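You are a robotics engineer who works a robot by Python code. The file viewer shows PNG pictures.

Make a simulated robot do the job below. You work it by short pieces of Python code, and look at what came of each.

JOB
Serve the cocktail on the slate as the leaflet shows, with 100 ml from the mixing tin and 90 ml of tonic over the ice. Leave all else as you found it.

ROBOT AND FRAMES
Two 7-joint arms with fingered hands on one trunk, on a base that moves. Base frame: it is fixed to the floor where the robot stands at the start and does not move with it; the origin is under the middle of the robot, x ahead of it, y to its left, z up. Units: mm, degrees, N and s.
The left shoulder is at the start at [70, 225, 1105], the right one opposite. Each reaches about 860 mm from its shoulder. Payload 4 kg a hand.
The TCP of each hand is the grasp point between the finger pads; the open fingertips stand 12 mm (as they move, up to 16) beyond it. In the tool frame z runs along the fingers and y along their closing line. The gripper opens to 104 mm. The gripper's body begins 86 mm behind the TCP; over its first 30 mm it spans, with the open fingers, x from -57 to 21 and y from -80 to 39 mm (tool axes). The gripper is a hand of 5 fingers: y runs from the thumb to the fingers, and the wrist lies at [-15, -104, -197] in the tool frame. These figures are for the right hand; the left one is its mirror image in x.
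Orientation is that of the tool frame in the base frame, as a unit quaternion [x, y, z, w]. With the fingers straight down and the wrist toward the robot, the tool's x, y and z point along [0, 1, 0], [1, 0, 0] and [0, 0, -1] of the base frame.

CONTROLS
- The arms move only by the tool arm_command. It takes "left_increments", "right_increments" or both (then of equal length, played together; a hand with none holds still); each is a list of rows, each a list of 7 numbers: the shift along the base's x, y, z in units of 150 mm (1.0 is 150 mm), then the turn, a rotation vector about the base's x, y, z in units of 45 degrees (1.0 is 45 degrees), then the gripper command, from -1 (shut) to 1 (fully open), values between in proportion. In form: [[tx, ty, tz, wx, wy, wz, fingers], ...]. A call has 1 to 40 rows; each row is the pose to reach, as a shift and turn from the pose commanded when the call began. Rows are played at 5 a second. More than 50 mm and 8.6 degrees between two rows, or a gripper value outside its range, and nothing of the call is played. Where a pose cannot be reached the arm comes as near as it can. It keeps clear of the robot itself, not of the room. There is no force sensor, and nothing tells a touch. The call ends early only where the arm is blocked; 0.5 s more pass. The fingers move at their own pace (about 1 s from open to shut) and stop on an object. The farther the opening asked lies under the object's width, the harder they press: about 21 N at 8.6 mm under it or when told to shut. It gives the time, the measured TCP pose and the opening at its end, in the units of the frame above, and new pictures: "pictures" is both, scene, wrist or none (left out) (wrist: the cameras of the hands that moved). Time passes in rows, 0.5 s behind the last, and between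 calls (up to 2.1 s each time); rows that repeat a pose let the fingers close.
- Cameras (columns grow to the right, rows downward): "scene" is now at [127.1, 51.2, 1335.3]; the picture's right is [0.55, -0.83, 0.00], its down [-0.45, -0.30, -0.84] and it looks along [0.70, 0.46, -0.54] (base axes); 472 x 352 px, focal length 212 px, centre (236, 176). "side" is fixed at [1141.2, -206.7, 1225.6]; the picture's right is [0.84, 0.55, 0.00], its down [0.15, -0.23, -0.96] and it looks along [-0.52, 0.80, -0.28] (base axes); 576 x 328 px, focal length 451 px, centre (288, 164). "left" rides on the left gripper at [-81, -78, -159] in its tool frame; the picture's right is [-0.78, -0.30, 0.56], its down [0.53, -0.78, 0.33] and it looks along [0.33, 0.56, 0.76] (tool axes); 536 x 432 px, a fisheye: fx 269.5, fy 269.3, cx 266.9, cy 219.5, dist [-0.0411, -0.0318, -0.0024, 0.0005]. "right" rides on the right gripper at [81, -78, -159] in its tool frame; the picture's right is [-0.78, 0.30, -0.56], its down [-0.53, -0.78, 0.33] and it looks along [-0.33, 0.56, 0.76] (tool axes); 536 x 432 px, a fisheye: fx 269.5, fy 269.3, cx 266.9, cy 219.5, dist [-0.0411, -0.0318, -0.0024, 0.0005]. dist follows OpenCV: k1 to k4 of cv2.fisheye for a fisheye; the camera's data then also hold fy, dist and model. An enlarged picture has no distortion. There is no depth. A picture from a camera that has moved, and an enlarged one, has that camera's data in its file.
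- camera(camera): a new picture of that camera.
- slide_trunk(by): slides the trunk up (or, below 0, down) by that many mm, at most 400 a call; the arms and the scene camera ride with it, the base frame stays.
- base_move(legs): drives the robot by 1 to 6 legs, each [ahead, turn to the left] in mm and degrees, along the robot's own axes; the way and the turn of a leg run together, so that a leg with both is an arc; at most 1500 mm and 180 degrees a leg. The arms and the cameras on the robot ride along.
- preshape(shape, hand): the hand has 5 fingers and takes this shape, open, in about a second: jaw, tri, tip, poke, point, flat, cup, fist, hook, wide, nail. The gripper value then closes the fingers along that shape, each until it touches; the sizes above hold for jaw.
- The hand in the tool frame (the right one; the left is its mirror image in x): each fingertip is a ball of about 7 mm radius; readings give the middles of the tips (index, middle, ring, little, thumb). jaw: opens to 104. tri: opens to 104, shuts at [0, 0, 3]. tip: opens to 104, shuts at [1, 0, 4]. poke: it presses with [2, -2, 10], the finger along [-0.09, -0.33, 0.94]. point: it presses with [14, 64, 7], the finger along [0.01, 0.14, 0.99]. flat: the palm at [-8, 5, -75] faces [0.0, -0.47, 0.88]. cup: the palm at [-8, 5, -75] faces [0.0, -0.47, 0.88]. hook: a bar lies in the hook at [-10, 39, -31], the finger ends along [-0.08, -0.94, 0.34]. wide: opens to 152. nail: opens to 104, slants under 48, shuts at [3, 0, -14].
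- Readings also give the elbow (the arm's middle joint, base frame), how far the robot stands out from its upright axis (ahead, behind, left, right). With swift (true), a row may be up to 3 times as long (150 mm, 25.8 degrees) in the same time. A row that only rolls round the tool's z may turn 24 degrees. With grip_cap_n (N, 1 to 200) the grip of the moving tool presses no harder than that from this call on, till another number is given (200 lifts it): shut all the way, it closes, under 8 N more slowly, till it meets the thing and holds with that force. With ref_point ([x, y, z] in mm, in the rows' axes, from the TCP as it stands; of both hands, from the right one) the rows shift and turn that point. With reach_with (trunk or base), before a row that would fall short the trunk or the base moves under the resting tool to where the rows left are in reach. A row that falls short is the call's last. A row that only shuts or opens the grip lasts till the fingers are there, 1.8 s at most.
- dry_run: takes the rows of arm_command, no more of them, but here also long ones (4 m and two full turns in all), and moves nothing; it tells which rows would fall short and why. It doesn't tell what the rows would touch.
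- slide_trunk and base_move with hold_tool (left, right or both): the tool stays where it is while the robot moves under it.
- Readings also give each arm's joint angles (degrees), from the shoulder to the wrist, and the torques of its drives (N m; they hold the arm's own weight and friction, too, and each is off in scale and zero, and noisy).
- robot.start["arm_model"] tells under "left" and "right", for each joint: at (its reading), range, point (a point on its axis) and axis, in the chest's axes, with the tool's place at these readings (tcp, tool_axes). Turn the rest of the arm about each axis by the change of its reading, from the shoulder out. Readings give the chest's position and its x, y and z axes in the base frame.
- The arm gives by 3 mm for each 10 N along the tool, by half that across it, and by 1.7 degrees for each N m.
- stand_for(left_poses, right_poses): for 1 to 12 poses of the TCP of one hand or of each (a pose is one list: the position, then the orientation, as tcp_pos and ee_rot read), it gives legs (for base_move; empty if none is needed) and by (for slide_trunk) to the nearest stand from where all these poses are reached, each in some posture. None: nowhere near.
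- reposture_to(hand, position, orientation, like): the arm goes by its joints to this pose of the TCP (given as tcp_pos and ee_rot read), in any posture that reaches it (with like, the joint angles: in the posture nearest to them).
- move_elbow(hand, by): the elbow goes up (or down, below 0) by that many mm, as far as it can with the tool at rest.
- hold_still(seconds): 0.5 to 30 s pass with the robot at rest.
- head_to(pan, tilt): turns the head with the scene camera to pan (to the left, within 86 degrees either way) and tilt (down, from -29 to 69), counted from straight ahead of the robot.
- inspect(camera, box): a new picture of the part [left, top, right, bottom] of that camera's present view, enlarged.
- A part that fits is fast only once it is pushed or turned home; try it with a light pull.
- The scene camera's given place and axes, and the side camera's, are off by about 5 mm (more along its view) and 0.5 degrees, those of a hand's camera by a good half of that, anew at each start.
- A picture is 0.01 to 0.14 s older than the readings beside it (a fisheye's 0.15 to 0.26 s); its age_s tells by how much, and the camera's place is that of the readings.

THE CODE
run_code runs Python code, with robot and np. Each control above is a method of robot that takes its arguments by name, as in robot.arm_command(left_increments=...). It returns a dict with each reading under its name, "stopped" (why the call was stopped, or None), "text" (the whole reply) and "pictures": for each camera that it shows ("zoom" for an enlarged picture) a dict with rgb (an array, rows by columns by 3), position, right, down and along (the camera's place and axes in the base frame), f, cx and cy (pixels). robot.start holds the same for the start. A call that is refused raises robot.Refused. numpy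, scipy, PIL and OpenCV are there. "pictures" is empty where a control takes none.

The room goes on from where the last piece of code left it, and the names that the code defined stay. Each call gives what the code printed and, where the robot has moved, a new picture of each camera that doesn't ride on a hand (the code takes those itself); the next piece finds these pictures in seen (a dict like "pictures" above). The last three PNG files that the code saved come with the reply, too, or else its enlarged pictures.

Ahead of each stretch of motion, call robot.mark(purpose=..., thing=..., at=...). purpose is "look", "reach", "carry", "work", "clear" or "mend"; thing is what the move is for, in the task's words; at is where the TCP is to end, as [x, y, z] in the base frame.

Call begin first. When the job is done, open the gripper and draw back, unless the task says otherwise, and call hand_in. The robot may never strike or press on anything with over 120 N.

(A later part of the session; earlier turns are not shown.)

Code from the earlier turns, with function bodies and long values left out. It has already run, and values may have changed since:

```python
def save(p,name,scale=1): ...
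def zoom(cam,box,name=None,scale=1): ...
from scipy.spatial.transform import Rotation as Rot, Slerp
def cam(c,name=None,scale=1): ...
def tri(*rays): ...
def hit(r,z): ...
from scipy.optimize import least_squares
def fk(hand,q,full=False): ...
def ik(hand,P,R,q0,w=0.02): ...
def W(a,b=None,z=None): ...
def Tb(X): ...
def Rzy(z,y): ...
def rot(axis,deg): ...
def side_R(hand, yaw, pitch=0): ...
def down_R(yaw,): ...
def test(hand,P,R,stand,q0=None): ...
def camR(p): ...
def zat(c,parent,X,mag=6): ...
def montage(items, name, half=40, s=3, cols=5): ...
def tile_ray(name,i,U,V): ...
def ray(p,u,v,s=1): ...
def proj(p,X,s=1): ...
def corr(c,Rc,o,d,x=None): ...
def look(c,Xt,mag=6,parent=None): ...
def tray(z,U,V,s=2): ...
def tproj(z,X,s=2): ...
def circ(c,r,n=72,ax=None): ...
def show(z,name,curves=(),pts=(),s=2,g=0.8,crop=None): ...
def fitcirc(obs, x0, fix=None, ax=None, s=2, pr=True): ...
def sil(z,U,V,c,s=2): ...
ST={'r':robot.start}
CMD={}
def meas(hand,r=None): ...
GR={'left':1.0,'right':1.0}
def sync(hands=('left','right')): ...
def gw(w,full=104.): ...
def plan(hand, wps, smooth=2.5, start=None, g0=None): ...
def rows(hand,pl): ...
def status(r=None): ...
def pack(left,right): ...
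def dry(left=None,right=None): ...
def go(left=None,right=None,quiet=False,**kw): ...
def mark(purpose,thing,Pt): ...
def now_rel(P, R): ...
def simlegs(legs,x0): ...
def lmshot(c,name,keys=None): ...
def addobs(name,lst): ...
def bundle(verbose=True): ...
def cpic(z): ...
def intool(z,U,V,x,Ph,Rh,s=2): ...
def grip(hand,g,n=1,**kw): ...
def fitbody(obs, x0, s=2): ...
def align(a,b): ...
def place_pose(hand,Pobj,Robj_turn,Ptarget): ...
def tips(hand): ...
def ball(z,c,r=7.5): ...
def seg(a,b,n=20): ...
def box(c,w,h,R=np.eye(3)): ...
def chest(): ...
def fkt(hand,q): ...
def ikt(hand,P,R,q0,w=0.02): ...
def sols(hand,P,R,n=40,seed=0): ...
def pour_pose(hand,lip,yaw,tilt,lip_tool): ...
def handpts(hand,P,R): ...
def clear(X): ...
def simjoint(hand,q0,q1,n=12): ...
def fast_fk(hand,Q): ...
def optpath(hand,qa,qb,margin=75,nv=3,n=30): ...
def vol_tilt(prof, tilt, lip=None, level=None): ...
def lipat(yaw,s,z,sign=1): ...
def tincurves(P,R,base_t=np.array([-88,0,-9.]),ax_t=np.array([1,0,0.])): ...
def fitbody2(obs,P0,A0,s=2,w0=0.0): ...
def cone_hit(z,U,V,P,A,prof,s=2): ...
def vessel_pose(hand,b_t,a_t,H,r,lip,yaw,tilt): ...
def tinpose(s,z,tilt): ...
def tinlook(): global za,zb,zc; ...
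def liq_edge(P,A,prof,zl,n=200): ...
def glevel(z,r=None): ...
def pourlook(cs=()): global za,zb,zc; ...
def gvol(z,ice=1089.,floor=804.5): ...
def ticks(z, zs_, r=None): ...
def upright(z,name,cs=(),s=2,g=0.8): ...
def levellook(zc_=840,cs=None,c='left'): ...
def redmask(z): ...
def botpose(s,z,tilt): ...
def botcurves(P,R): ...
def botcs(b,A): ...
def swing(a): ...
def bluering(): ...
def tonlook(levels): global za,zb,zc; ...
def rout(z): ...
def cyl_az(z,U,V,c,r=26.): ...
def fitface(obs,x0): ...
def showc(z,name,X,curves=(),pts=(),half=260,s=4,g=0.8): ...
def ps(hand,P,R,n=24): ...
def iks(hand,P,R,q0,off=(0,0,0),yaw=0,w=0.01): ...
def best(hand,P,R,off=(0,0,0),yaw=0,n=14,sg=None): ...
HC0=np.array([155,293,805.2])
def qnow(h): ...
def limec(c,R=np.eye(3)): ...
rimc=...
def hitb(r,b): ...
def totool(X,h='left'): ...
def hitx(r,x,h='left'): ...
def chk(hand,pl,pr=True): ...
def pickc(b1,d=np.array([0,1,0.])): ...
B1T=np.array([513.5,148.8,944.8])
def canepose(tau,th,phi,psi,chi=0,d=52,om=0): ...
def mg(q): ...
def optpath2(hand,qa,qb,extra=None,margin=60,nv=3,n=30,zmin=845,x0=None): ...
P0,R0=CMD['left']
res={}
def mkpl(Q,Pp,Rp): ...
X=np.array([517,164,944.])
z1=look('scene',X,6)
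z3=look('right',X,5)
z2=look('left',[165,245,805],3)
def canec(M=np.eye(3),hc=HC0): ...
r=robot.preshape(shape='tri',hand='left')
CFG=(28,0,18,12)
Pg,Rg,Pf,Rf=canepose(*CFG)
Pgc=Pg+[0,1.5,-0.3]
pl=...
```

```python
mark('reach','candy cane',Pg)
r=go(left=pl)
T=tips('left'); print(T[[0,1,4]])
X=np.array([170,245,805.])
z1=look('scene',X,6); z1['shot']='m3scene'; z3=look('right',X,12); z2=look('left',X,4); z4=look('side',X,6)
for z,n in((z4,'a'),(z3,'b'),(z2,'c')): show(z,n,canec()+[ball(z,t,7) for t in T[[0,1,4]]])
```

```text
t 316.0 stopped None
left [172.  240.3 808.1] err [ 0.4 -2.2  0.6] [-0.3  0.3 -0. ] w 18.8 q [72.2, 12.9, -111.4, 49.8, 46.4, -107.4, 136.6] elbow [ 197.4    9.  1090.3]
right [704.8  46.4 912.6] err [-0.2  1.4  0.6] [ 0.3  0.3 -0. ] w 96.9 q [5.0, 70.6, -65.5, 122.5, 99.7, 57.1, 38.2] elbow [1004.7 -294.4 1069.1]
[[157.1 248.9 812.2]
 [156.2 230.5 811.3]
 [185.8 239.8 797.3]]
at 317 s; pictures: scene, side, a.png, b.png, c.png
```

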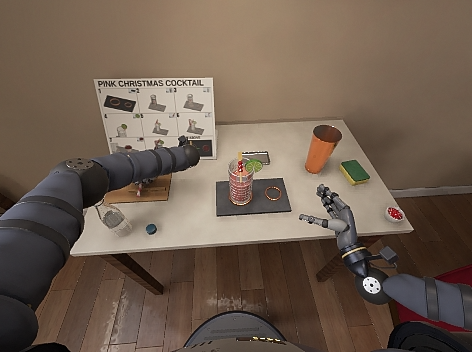

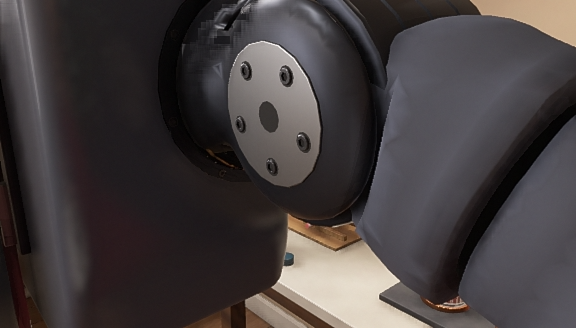

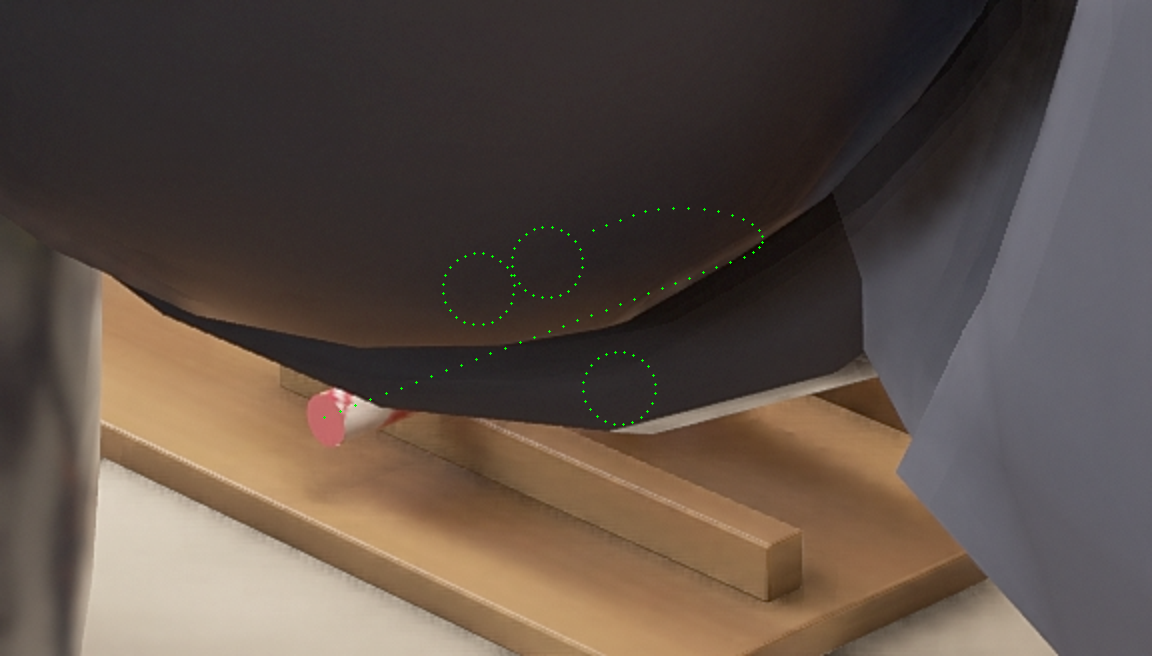

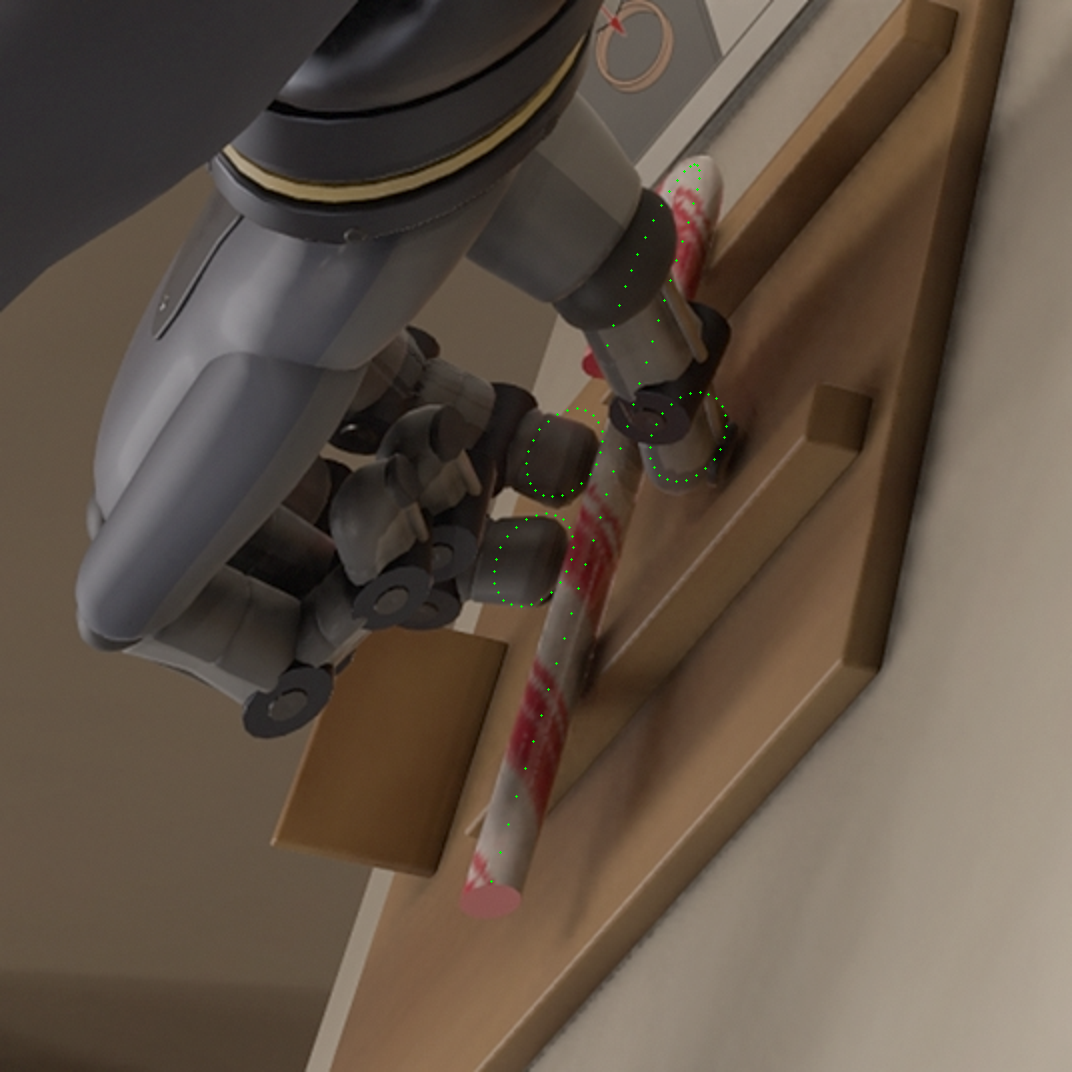

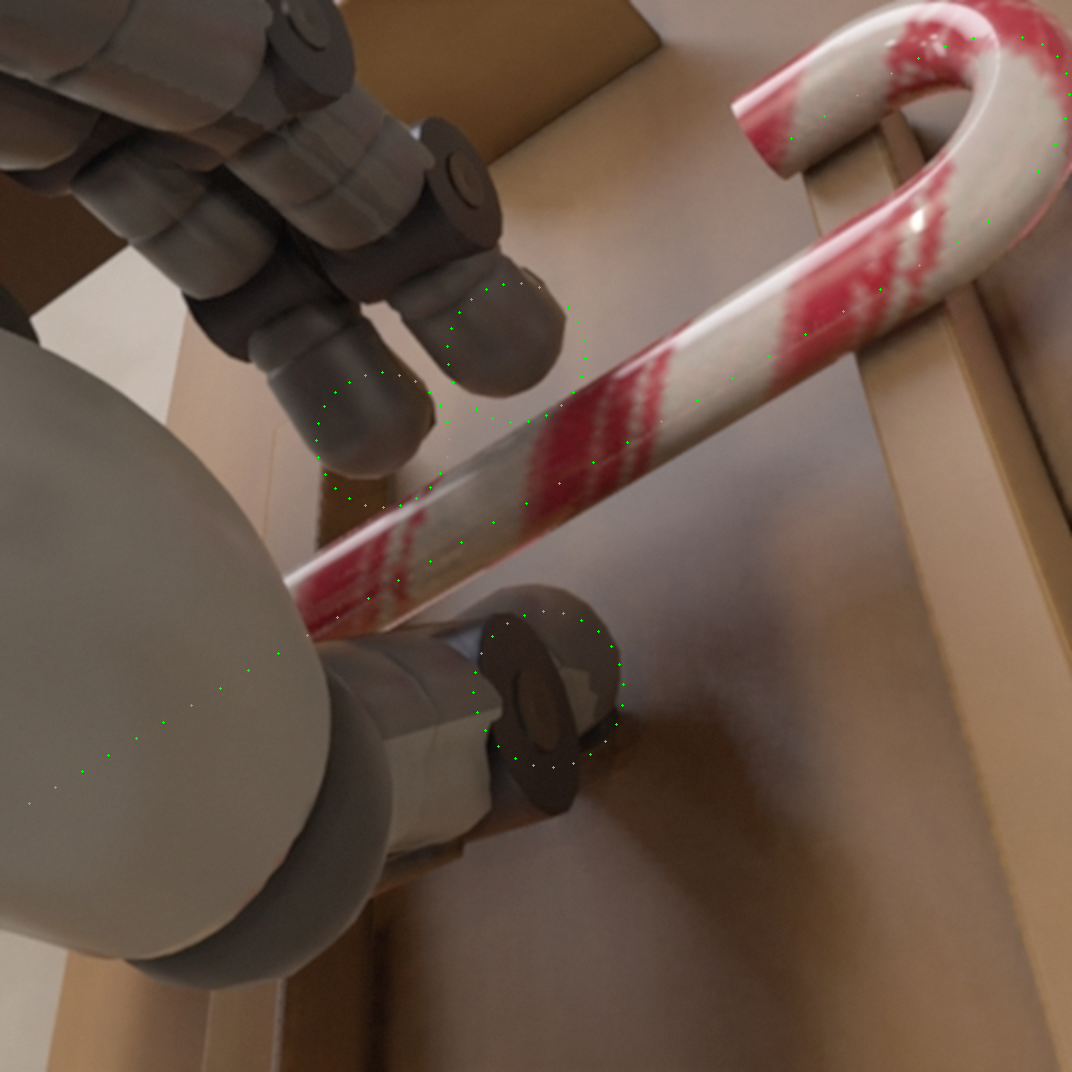

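```python
r=grip('left',-1,grip_cap_n=12)
print(np.array(r['left_fingertips'])[[0,1,4]])
X=np.array([170,245,805.])
z3=look('right',X,12); z2=look('left',X+[0,15,0],3.5)
show(z3,'a',canec()); show(z2,'b',canec())
```

```text
t 319.8 stopped None
left [171.9 240.5 808.2] err [ 0.3 -2.   0.7] [-0.3  0.3 -0. ] w 6.6 q [72.2, 13.0, -111.4, 49.9, 46.4, -107.4, 136.7] elbow [ 197.4    9.  1090.3]
right [704.7  46.5 912.5] err [-0.3  1.5  0.5] [ 0.2  0.3 -0. ] w 96.9 q [5.0, 70.6, -65.5, 122.5, 99.7, 57.1, 38.2] elbow [1004.7 -294.4 1069.1]
[[ -8.    8.5   4. ]
 [  9.    9.5   3.1]
 [ -0.5 -11.2   3.2]]
at 320 s; pictures: scene, side, a.png, b.png
```

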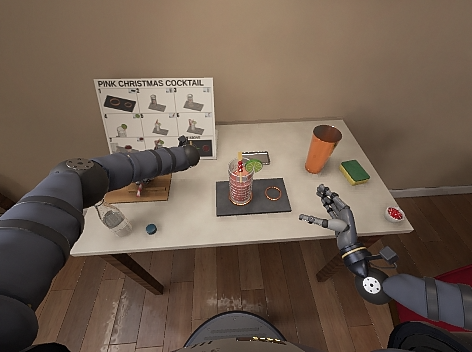

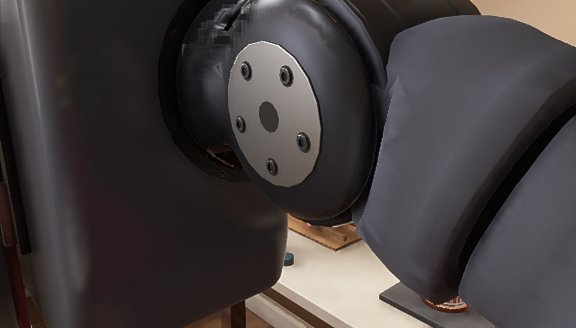

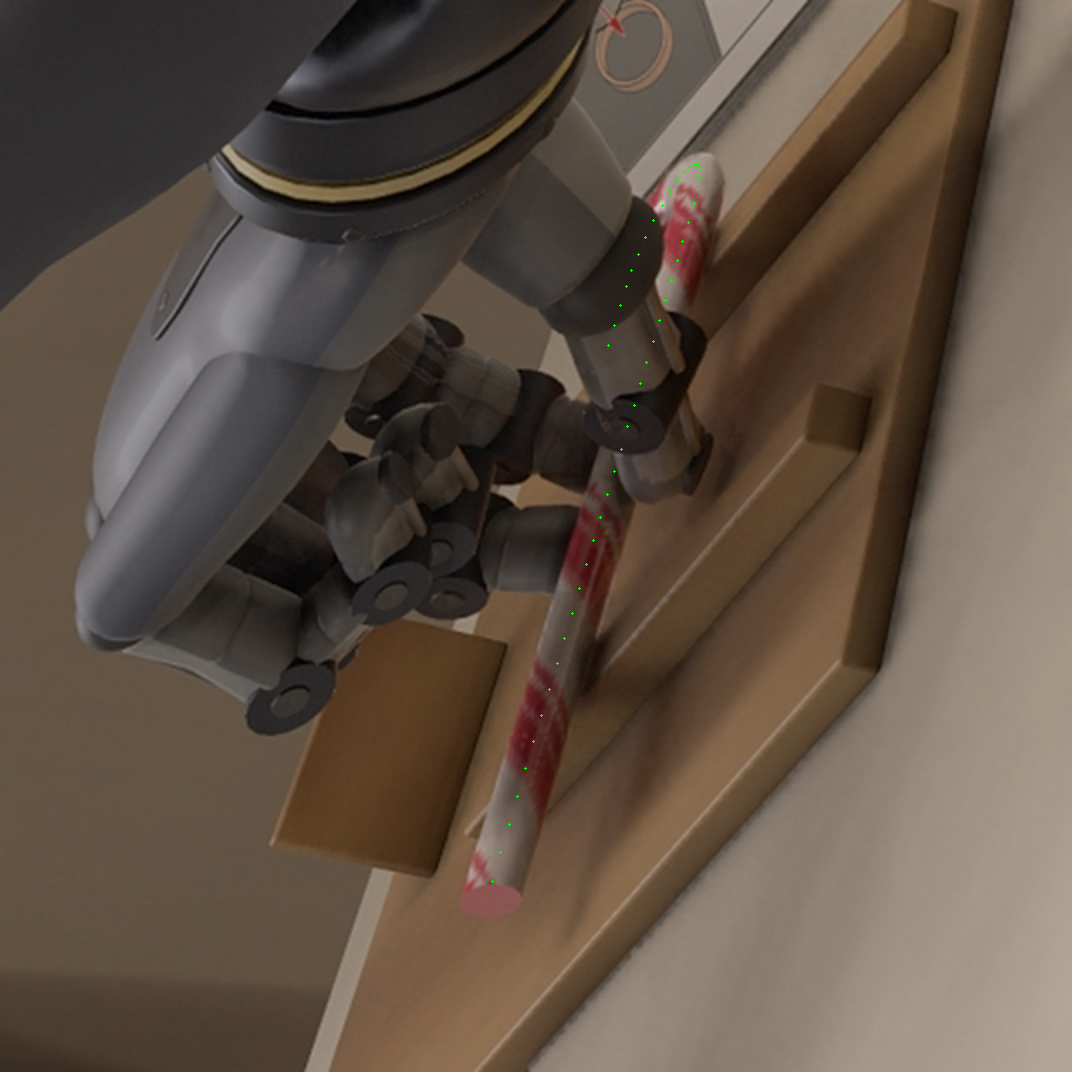

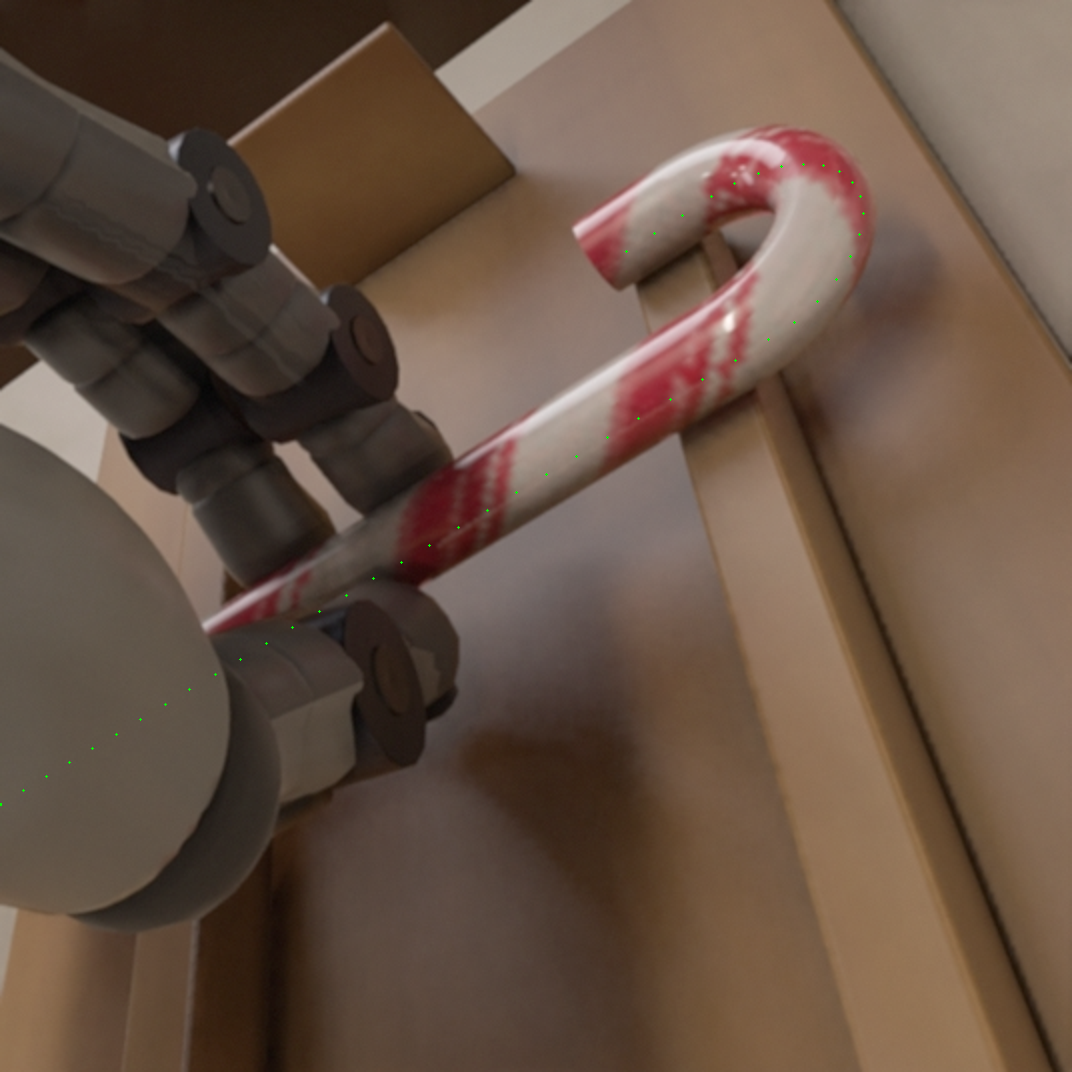

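```python
P0,R0=CMD['left']
CT=(canec()[0]-Pg)@Rg      # cane centre line in the tool frame (nominal)
Plift=P0+[0,0,38]; Rlift=rot([0,1,0],-5)@R0
qa,e=ikt('left',Plift,Rlift,qnow('left')); print(qa,e)
Ppre=Pf+[-45,5,48]
for q0 in ([75,20,-90,45,150,-80,-21],[65,18,-68,42,128,-82,-18]):
    qb,e=ikt('left',Ppre,Rf,q0); print(qb,e)
    Q,(Pp,Rp,pts)=optpath2('left',qa,qb,extra=CT[[0,15,30,37,45,49]],margin=55,zmin=825)
    for i in list(range(0,30,4))+[29]: print('  ',np.round(Q[i]),Pp[i],pts[i,5],'tip',Pp[i]+Rp[i]@CT[0],'hook',Pp[i]+Rp[i]@CT[37])
    res['c%d'%q0[0]]=(Q,Pp,Rp)
```

```text
[  77.1   18.8 -108.2   59.5   49.  -109.1  136.4] 0.0031425046126913147
[ 72.2  19.1 -89.3  32.6 152.8 -90.3 -22.1] 0.008983553386180997
cost 13.0
   [  77.   19. -108.   60.   49. -109.  136.] [171.6 242.5 845.6] [344.8 227.5 986.3] tip [170.4 176.5 842.8] hook [156.9 309.6 841.6]
   [  88.   25. -115.   69.   62.  -91.  123.] [198.2 262.3 861.2] [ 317.7  224.7 1046.5] tip [178.  199.4 863.6] hook [205.8 329.3 847.6]
   [  92.   29. -116.   74.   74.  -77.  106.] [236.6 258.9 867.8] [ 290.1  221.9 1081.8] tip [199.2 204.4 869.6] hook [266.3 318.8 851.5]
   [  89.   33. -109.   71.   84.  -67.   83.] [277.5 256.6 867.9] [ 262.4  233.  1089.8] tip [227.1 214.3 861.8] hook [325.9 304.5 857.7]
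   [  84.   34. -100.   65.   99.  -63.   55.] [308.3 250.6 873.8] [ 230.1  249.3 1083.4] tip [251.9 222.2 854.5] hook [368.7 283.5 876.9]
   [ 79.  33. -94.  58. 118. -65.  27.] [338.  236.2 892.8] [ 205.2  264.8 1070.5] tip [284.2 222.3 857.1] hook [401.3 252.7 914.3]
   [ 76.  29. -90.  48. 135. -73.   3.] [368.3 215.8 913.4] [ 201.3  281.1 1047. ] tip [325.4 214.7 863.2] hook [424.8 216.7 952.7]
   [ 73.  21. -89.  36. 149. -87. -17.] [397.5 189.4 933.4] [ 217.8  294.3 1015.3] tip [372.6 197.9 872.8] hook [438.1 177.3 987.6]
   [ 72.  19. -89.  33. 153. -90. -22.] [403.8 182.9 939.1] [ 223.4  296.3 1007.1] tip [384.8 193.4 876.8] hook [438.9 168.  996.5]
[ 66.1  17.9 -66.5  32.6 132.3 -94.1 -17.1] 0.0070716020553400925
cost 12.9
   [  77.   19. -108.   60.   49. -109.  136.] [171.6 242.5 845.6] [344.8 227.5 986.3] tip [170.4 176.5 842.8] hook [156.9 309.6 841.6]
   [  87.   25. -114.   69.   61.  -92.  123.] [197.7 262.5 861.2] [ 317.6  223.7 1046. ] tip [177.6 199.6 863.2] hook [205.2 329.6 848.1]
   [  91.   30. -113.   75.   70.  -78.  106.] [237.4 259.5 867.9] [ 291.5  219.7 1081.3] tip [199.9 205.1 869.1] hook [267.1 319.6 852.3]
   [  86.   34. -103.   72.   79.  -69.   83.] [278.2 256.7 868. ] [ 264.   229.7 1089.6] tip [227.9 214.4 861.4] hook [326.6 304.7 858.4]
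   [ 78.  35. -90.  67.  90. -66.  57.] [309.1 250.4 873.6] [ 231.7  245.4 1083.4] tip [252.8 221.9 854. ] hook [369.2 283.7 877. ]
   [ 72.  33. -79.  59. 105. -69.  31.] [339.8 235.8 892. ] [ 207.3  261.1 1070.4] tip [286.  222.  856.2] hook [403.  252.5 913.5]
   [ 68.  28. -72.  49. 119. -78.   7.] [369.3 216.1 913.1] [ 202.1  279.1 1047.6] tip [326.3 215.2 863. ] hook [425.8 216.8 952.4]
   [ 66.  20. -67.  36. 130. -91. -12.] [397.5 189.9 933.6] [ 217.6  294.1 1016. ] tip [372.6 198.6 873. ] hook [438.1 177.6 987.8]
   [ 66.  18. -67.  33. 132. -94. -17.] [403.8 182.9 939.1] [ 223.4  296.3 1007.1] tip [384.8 193.4 876.8] hook [438.9 168.  996.5]
at 320 s; pictures: none, as the robot has not moved
```

```python
Q,Pp,Rp=res['c75']
wps=[(P0+[0,0,12],R0,None,8),(Pp[0],Rp[0],None,18,5)]+[(Pp[i],Rp[i],None,36,7.6) for i in range(1,30)]
pl=plan('left',wps,smooth=1.8); print(len(pl)); m=chk('left',pl[3:])
d=dry(left=pl)
if 'short' not in d['text'] and m['glass']>15 and m['leaf']>35 and m['bottle']>30:
    mark('carry','candy cane',Pf)
    r=go(left=pl)
    P,R=CMD['left']; CW=P+CT@R.T
    X=np.array([450,170,945.])
    z1=look('scene',X,4); z1['shot']='m3scene'; z3=look('right',X,4); z2=look('left',CW[33],2.5)
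    for z,n in((z1,'a'),(z3,'b'),(z2,'c')): show(z,n,[CW]+rimc)
```

```text
27
{'glass': 31, 'tin': 320, 'bottle': 103, 'bbody': 94, 'lime': 77, 'zmin': 811, 'leaf': 71}
every row is in reach
left fingertips at the last pose, as now bent (base frame): [[906.0, 540.0, 946.0], [902.0, 544.0, 930.0], [871.0, 609.0, 939.0], [866.0, 618.0, 930.0], [885.0, 538.0, 941.0]]
t 328.1 stopped None
left [401.7 179.7 940.7] err [-2.1 -3.2  1.6] [-0.  -0.2 -0.1] w 6.6 q [64.4, 17.3, -60.6, 32.8, 127.1, -95.4, -16.3] elbow [ 172.9   -4.1 1068.7]
right [704.3  46.2 912.7] err [-0.7  1.2  0.7] [ 0.2  0.3 -0. ] w 96.9 q [4.9, 70.3, -65.7, 122.0, 99.4, 57.1, 38.5] elbow [1000.5 -294.8 1070.3]
at 329 s; pictures: scene, side, a.png, b.png, c.png
```

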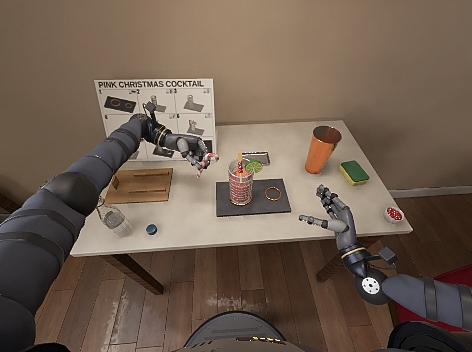

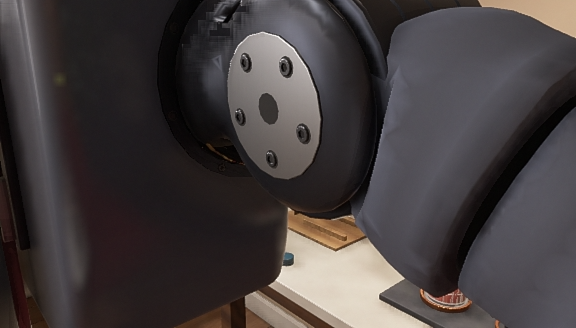

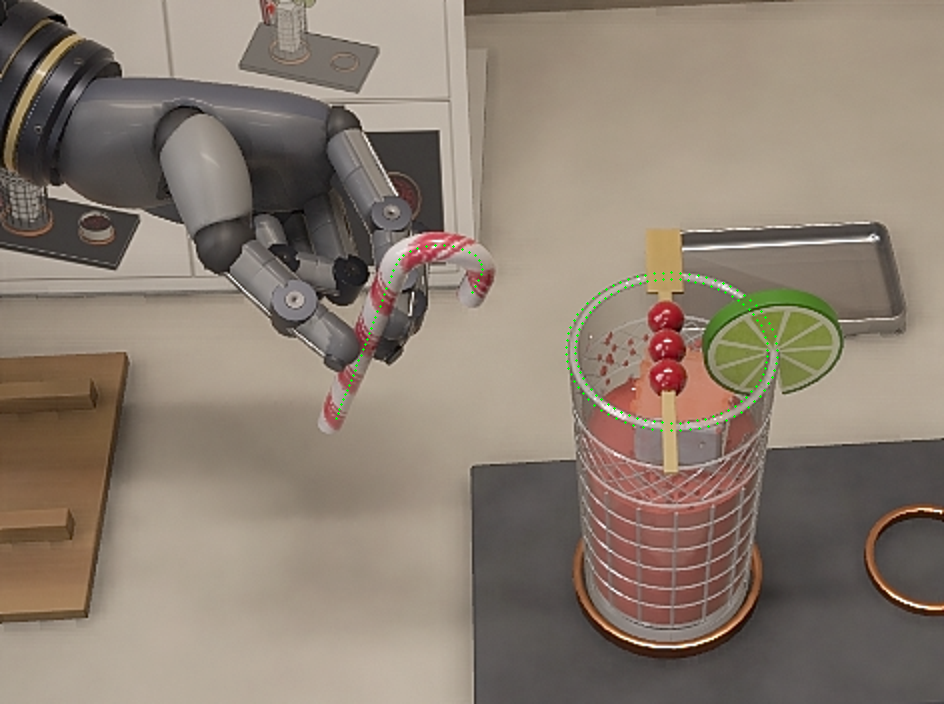

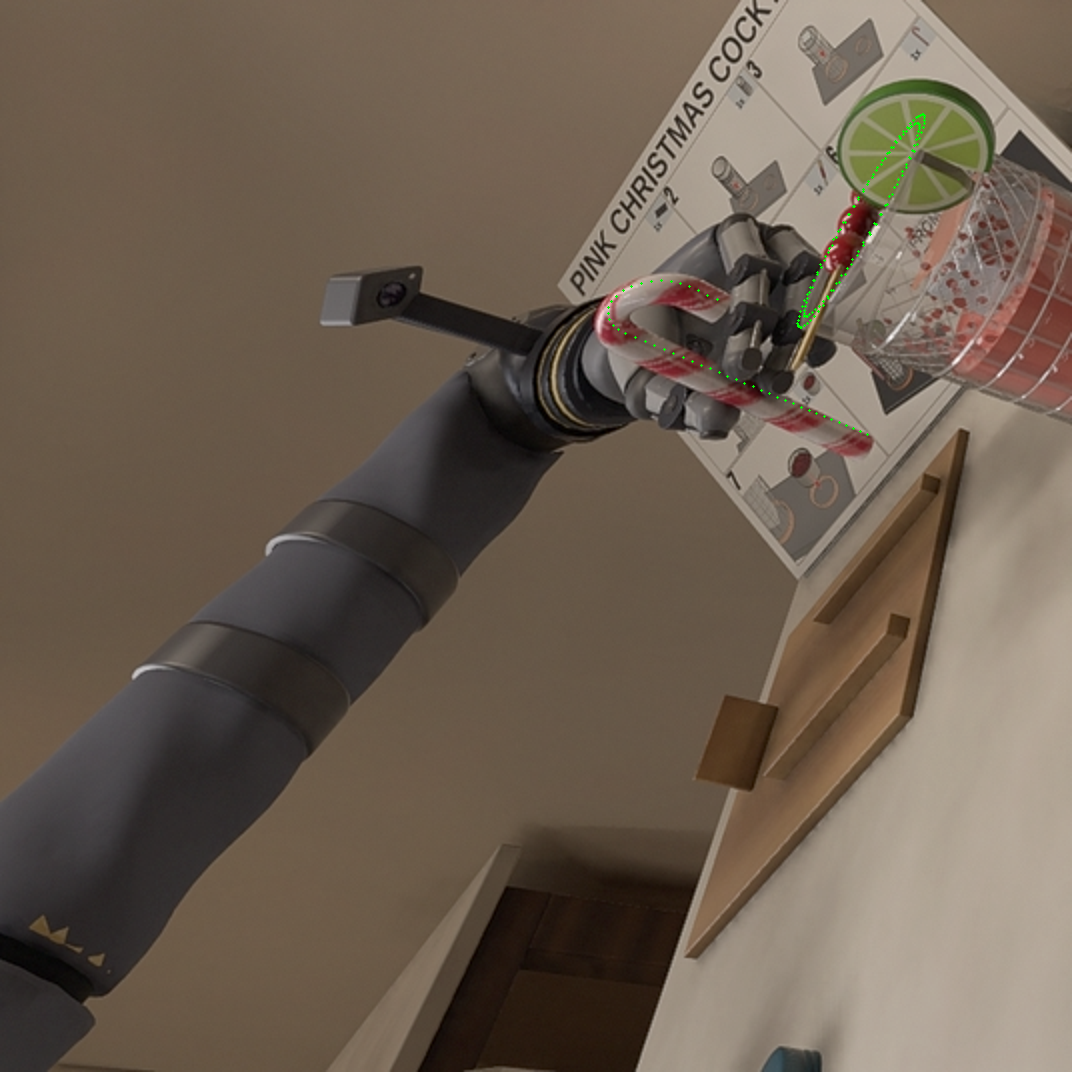

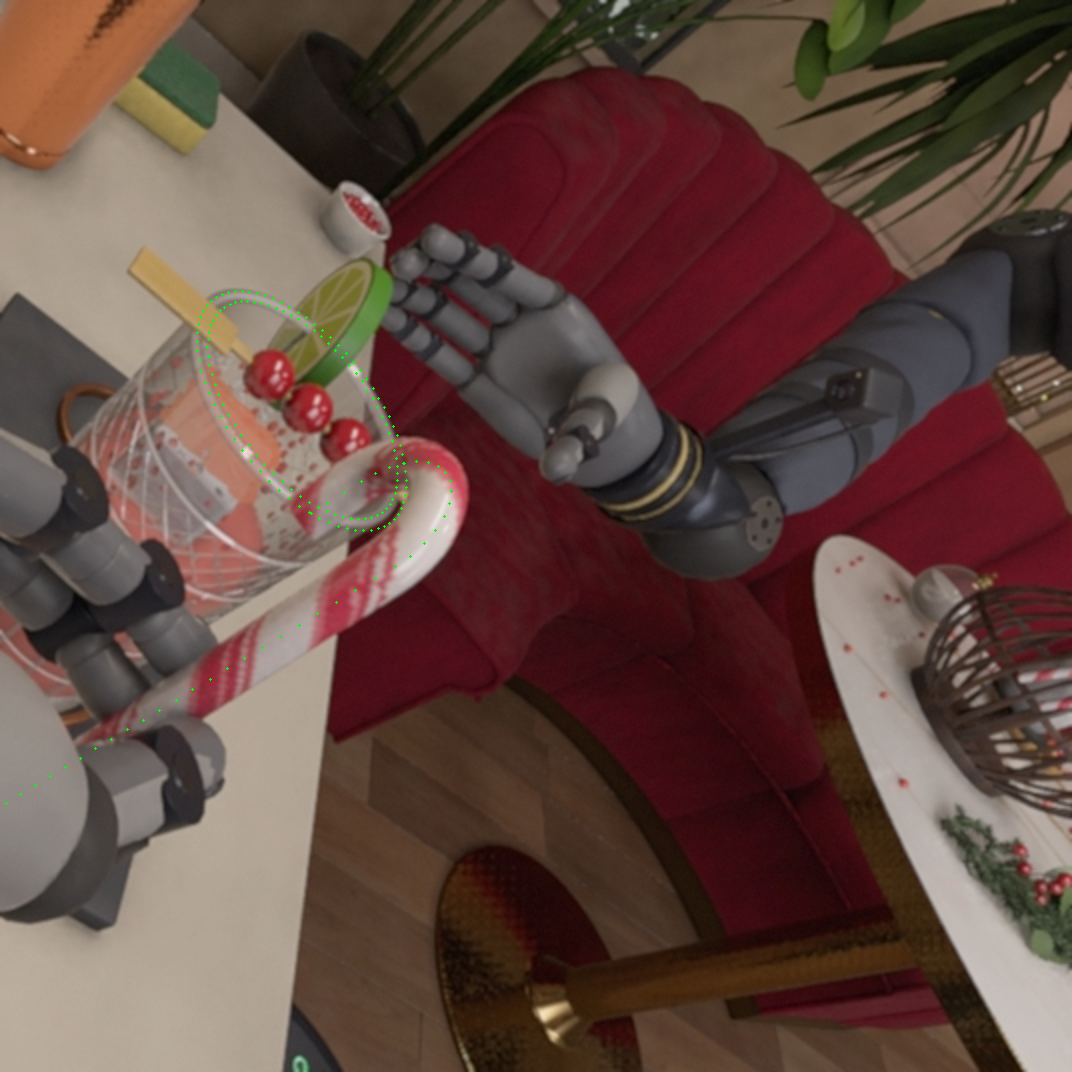

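```python
X=CW[25]
z1=look('scene',X+[20,0,0],6); z1['shot']='m3scene'; z3=look('right',X+[0,0,-15],12); z2=look('left',CW[30],4)
for z,n in((z1,'a'),(z3,'b'),(z2,'c')): show(z,n,[CW]+rimc)
print(CW[[0,29,30,37,38,45,49]])
```

```text
[[384.8 193.4 876.8]
 [421.2 170.1 986.5]
 [421.2 170.1 986.5]
 [438.9 168.  996.5]
 [441.9 168.2 995.5]
 [450.2 172.1 977.3]
 [446.4 174.5 966. ]]
at 331 s; pictures: a.png, b.png, c.png
```

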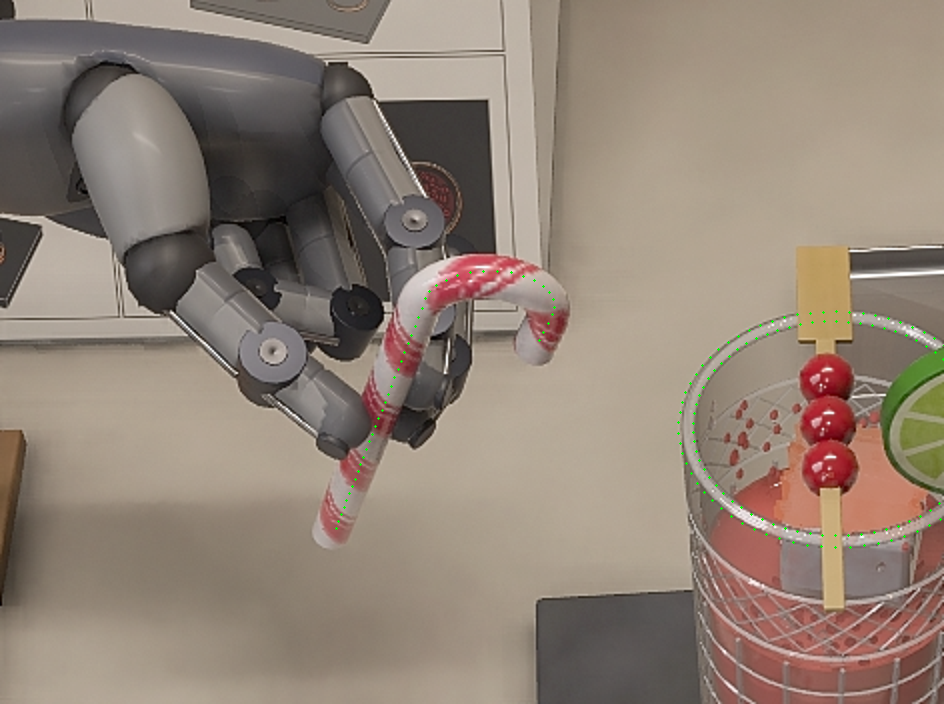

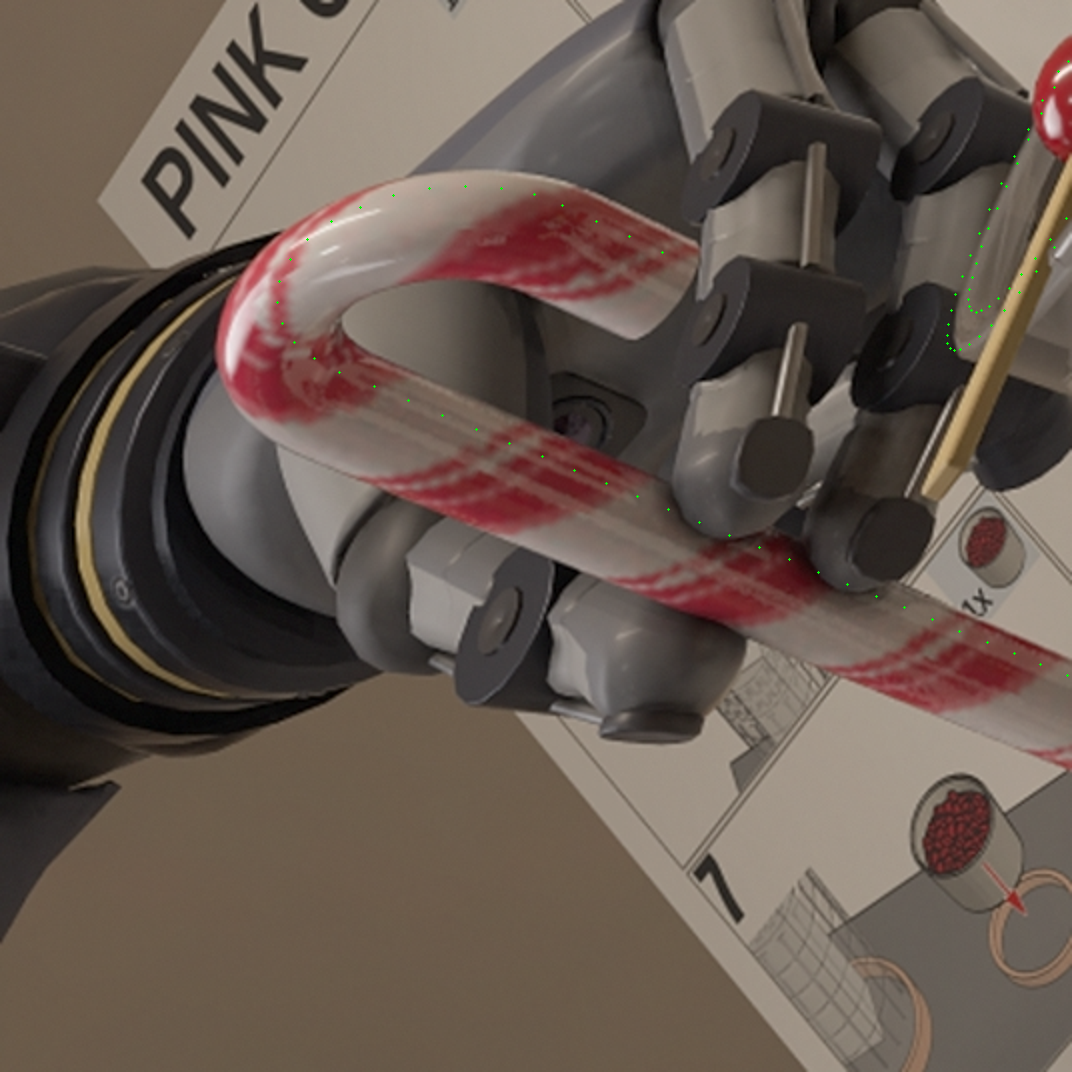

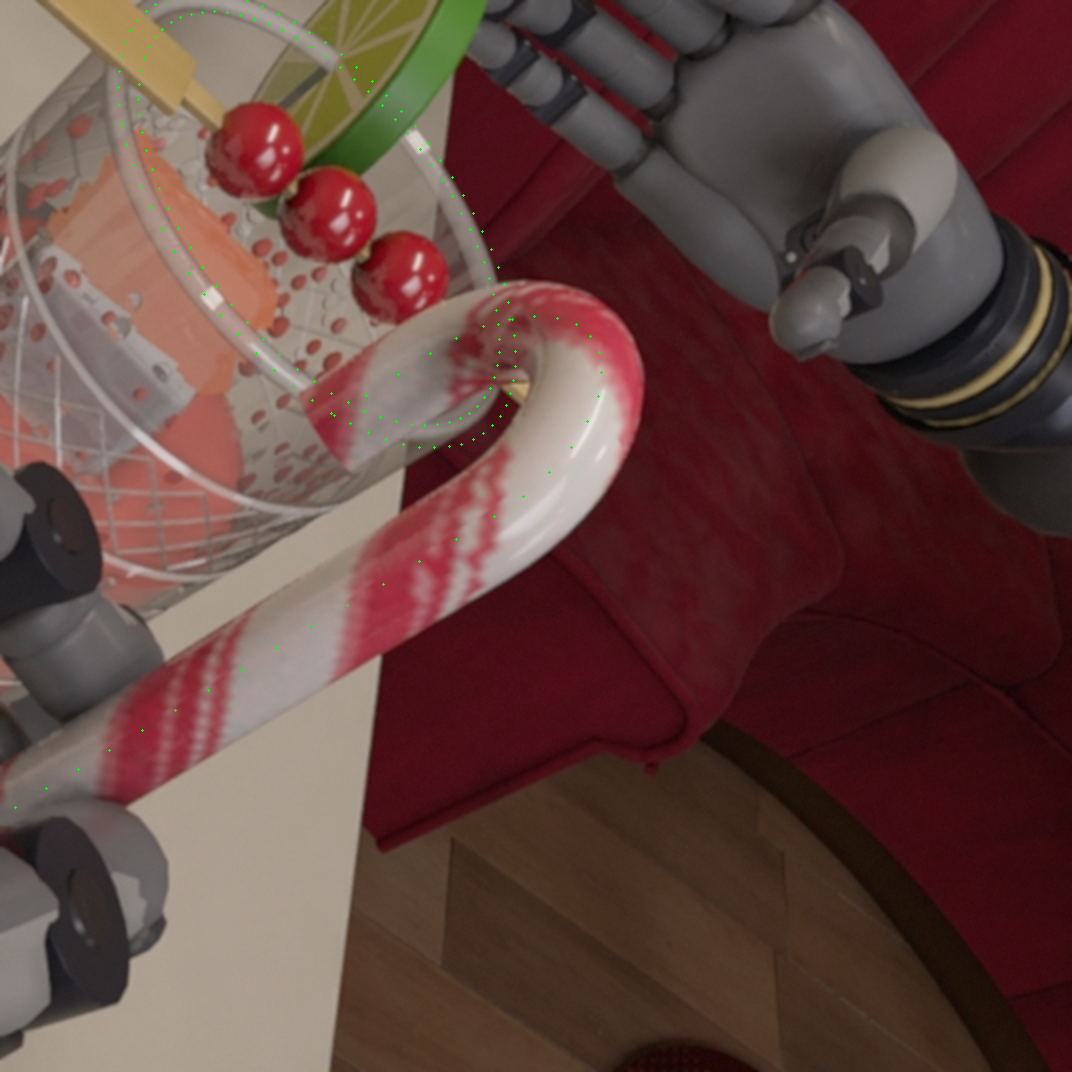

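```python
def dense(C,k=12): return np.vstack([seg(C[i],C[i+1],k) for i in range(len(C)-1)])
hc=(CW[30]+CW[45])/2
obs=[(z1,[(332,525),(353,470),(402,350),(416,305),(445,281),(485,273),(525,285),(547,310),(540,338)]),
     (z3,[(1040,700),(930,655),(800,595),(560,480),(420,415),(330,375),(282,335),(305,280),(380,235),(470,226),(570,243),(640,275)])]
ends=[(z1,0,(328,537)),(z1,49,(535,347)),(z3,49,(668,293))]
def mv(x): return hc+x[:3]+(CW-hc)@Rot.from_rotvec(np.radians(x[3:])).as_matrix().T
def f(x):
    C=mv(x); D=dense(C); r=[]
    for z,pts in obs:
        uv=tproj(z,D); sc=np.linalg.norm(Tb(z['position'])-hc)/z['f']/2
        for p in pts: r.append(np.linalg.norm(uv-p,axis=1).min()*sc)
    for z,i,p in ends: r+=list((tproj(z,C[i])[0]-p)*np.linalg.norm(Tb(z['position'])-hc)/z['f']/2*0.7)
    return np.r_[r,x[3:]*0.03]
s=least_squares(f,[-1.5,-2.5,0,0,0,0],diff_step=None,x_scale=1,method='lm'); print(s.x,np.sqrt(np.mean(s.fun**2)))
CF=mv(s.x); print(CF[[0,30,37,45,49]],'hc',hc+s.x[:3])
print('berry',hit(tray(z1,828,421),944.7),hit(tray(z1,830,466),944.7),hit(tray(z1,826,379),944.7))
print(fitcirc([(z1,[(681,425),(697,370),(750,325),(790,314),(692,475),(735,522),(800,546),(870,548),(920,535)])],[517.9,164,942,38.8],fix=[2,3]))
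print(tips('left'))
```

```text
[-1.9 -0.9 -1.7 -2.8  1.3 -3.8] 0.5918229583650171
[[381.9 190.7 875.2]
 [419.4 170.4 985.2]
 [437.1 167.6 994.9]
 [448.2 170.  975.3]
 [444.3 172.1 964. ]] hc [433.8 170.2 980.3]
berry [515.6 162.8 944.7] [514.8 148.1 944.7] [516.2 176.8 944.7]
[517.4 163.4 942.   38.8] rms px 3.0
[517.4 163.4 942.   38.8]
[[413.1 179.2 945.4]
 [408.  184.  929.9]
 [361.7 237.2 938.9]
 [354.8 243.3 929.7]
 [393.8 171.2 942. ]]
at 331 s; pictures: none, as the robot has not moved
```

```python
P0,R0=CMD['left']
hcn=hc+s.x[:3]+[0,-0.5,0.5]
hin=R0.T@(hcn-P0); CIN=(CF-P0)@R0
dR=rot([0,0,1],3)@rot([0,1,0],-4.5)
R1=dR@R0
HT=np.array([480.5,165.4,935.8])
P1=HT-R1@hin
print(P1,ikt('left',P1,R1,qnow('left')))
T=P1+(tips('left')-P0)@R0@R1.T; print(T[[0,1,4]],np.hypot(T[:,0]-517.9,T[:,1]-163.7)-38.3-7)
pl=plan('left',[(P1+[-12,0,41],R1,None,16),(P1+[0,0,36],R1,None,10),(P1+[0,0,8],R1,None,9),(P1,R1,None,4)],smooth=1.3)
for P,R,g in pl:
    C=P+CIN@R.T; print(P,'short end',C[49],'right',C[:,0].max()+5.2)
d=dry(left=pl)
```

```text
[453.2 177.2 891.9] (array([ 60.3,  10. , -59.5,  24.7, 127.9, -90.3, -23.3]), np.float64(0.007547136917933775))
[[462.1 173.9 898.9]
 [458.1 178.5 883. ]
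 [443.7 165.  894. ]] [11.4 16.3 82.2 90.8 28.9]
[409.1 182.1 938.3] short end [449.4 171.6 963.5] right 458.989661996243
[422.4 180.1 936.1] short end [462.1 170.3 962.4] right 471.37170223506916
[436.3 178.  933.6] short end [475.5 169.  961.1] right 484.37074928153214
[447.  177.2 930.5] short end [485.9 168.4 958.4] right 494.69027376914494
[452.5 177.2 925.3] short end [491.4 168.4 953.2] right 500.2006053252241
[453.2 177.2 917.4] short end [492.1 168.4 945.4] right 500.89659970921
[453.2 177.2 909.2] short end [492.1 168.4 937.1] right 500.89659970921
[453.2 177.2 901.5] short end [492.1 168.4 929.5] right 500.89659970921
[453.2 177.2 896.7] short end [492.1 168.4 924.6] right 500.89659970921
[453.2 177.2 893.3] short end [492.1 168.4 921.2] right 500.89659970921
[453.2 177.2 891.9] short end [492.1 168.4 919.9] right 500.89659970921
every row is in reach
left fingertips at the last pose, as now bent (base frame): [[952.0, 522.0, 899.0], [948.0, 527.0, 883.0], [914.0, 589.0, 888.0], [909.0, 597.0, 879.0], [931.0, 519.0, 893.0]]
at 333 s; pictures: scene, side
```

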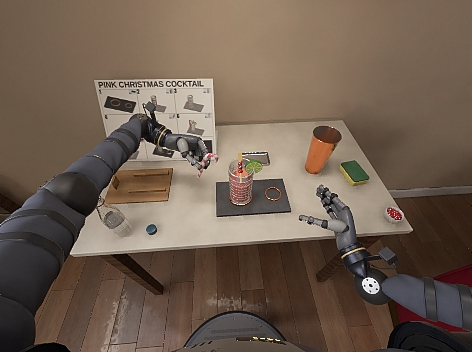

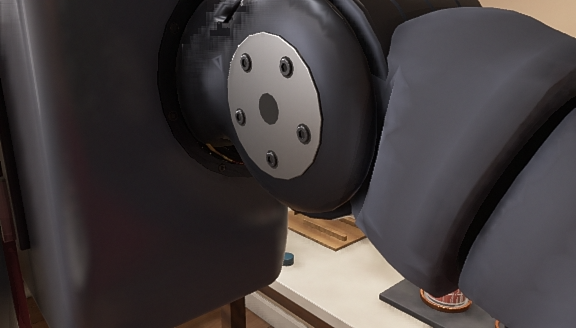

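```python
mark('carry','candy cane',P1)
r=go(left=pl)
P,R=CMD['left']; CW=P+CIN@R.T
X=np.array([480,166,930.])
z1=look('scene',X,6); z1['shot']='m3scene'; z3=look('right',X,10); z2=look('left',X,4)
for z,n in((z1,'a'),(z3,'b'),(z2,'c')): show(z,n,[CW])
```

```text
t 335.6 stopped None
left [454.2 176.2 892.9] err [ 1.  -0.9  1. ] [0.  0.  0.1] w 5.3 q [59.1, 11.3, -57.5, 28.3, 126.2, -89.5, -21.6] elbow [ 208.2  -13.7 1041.2]
right [704.7  46.4 912.5] err [-0.3  1.4  0.5] [ 0.3  0.3 -0. ] w 96.9 q [4.9, 70.2, -65.7, 121.9, 99.3, 57.1, 38.5] elbow [1002.1 -296.2 1075.3]
at 336 s; pictures: scene, side, a.png, b.png, c.png
```

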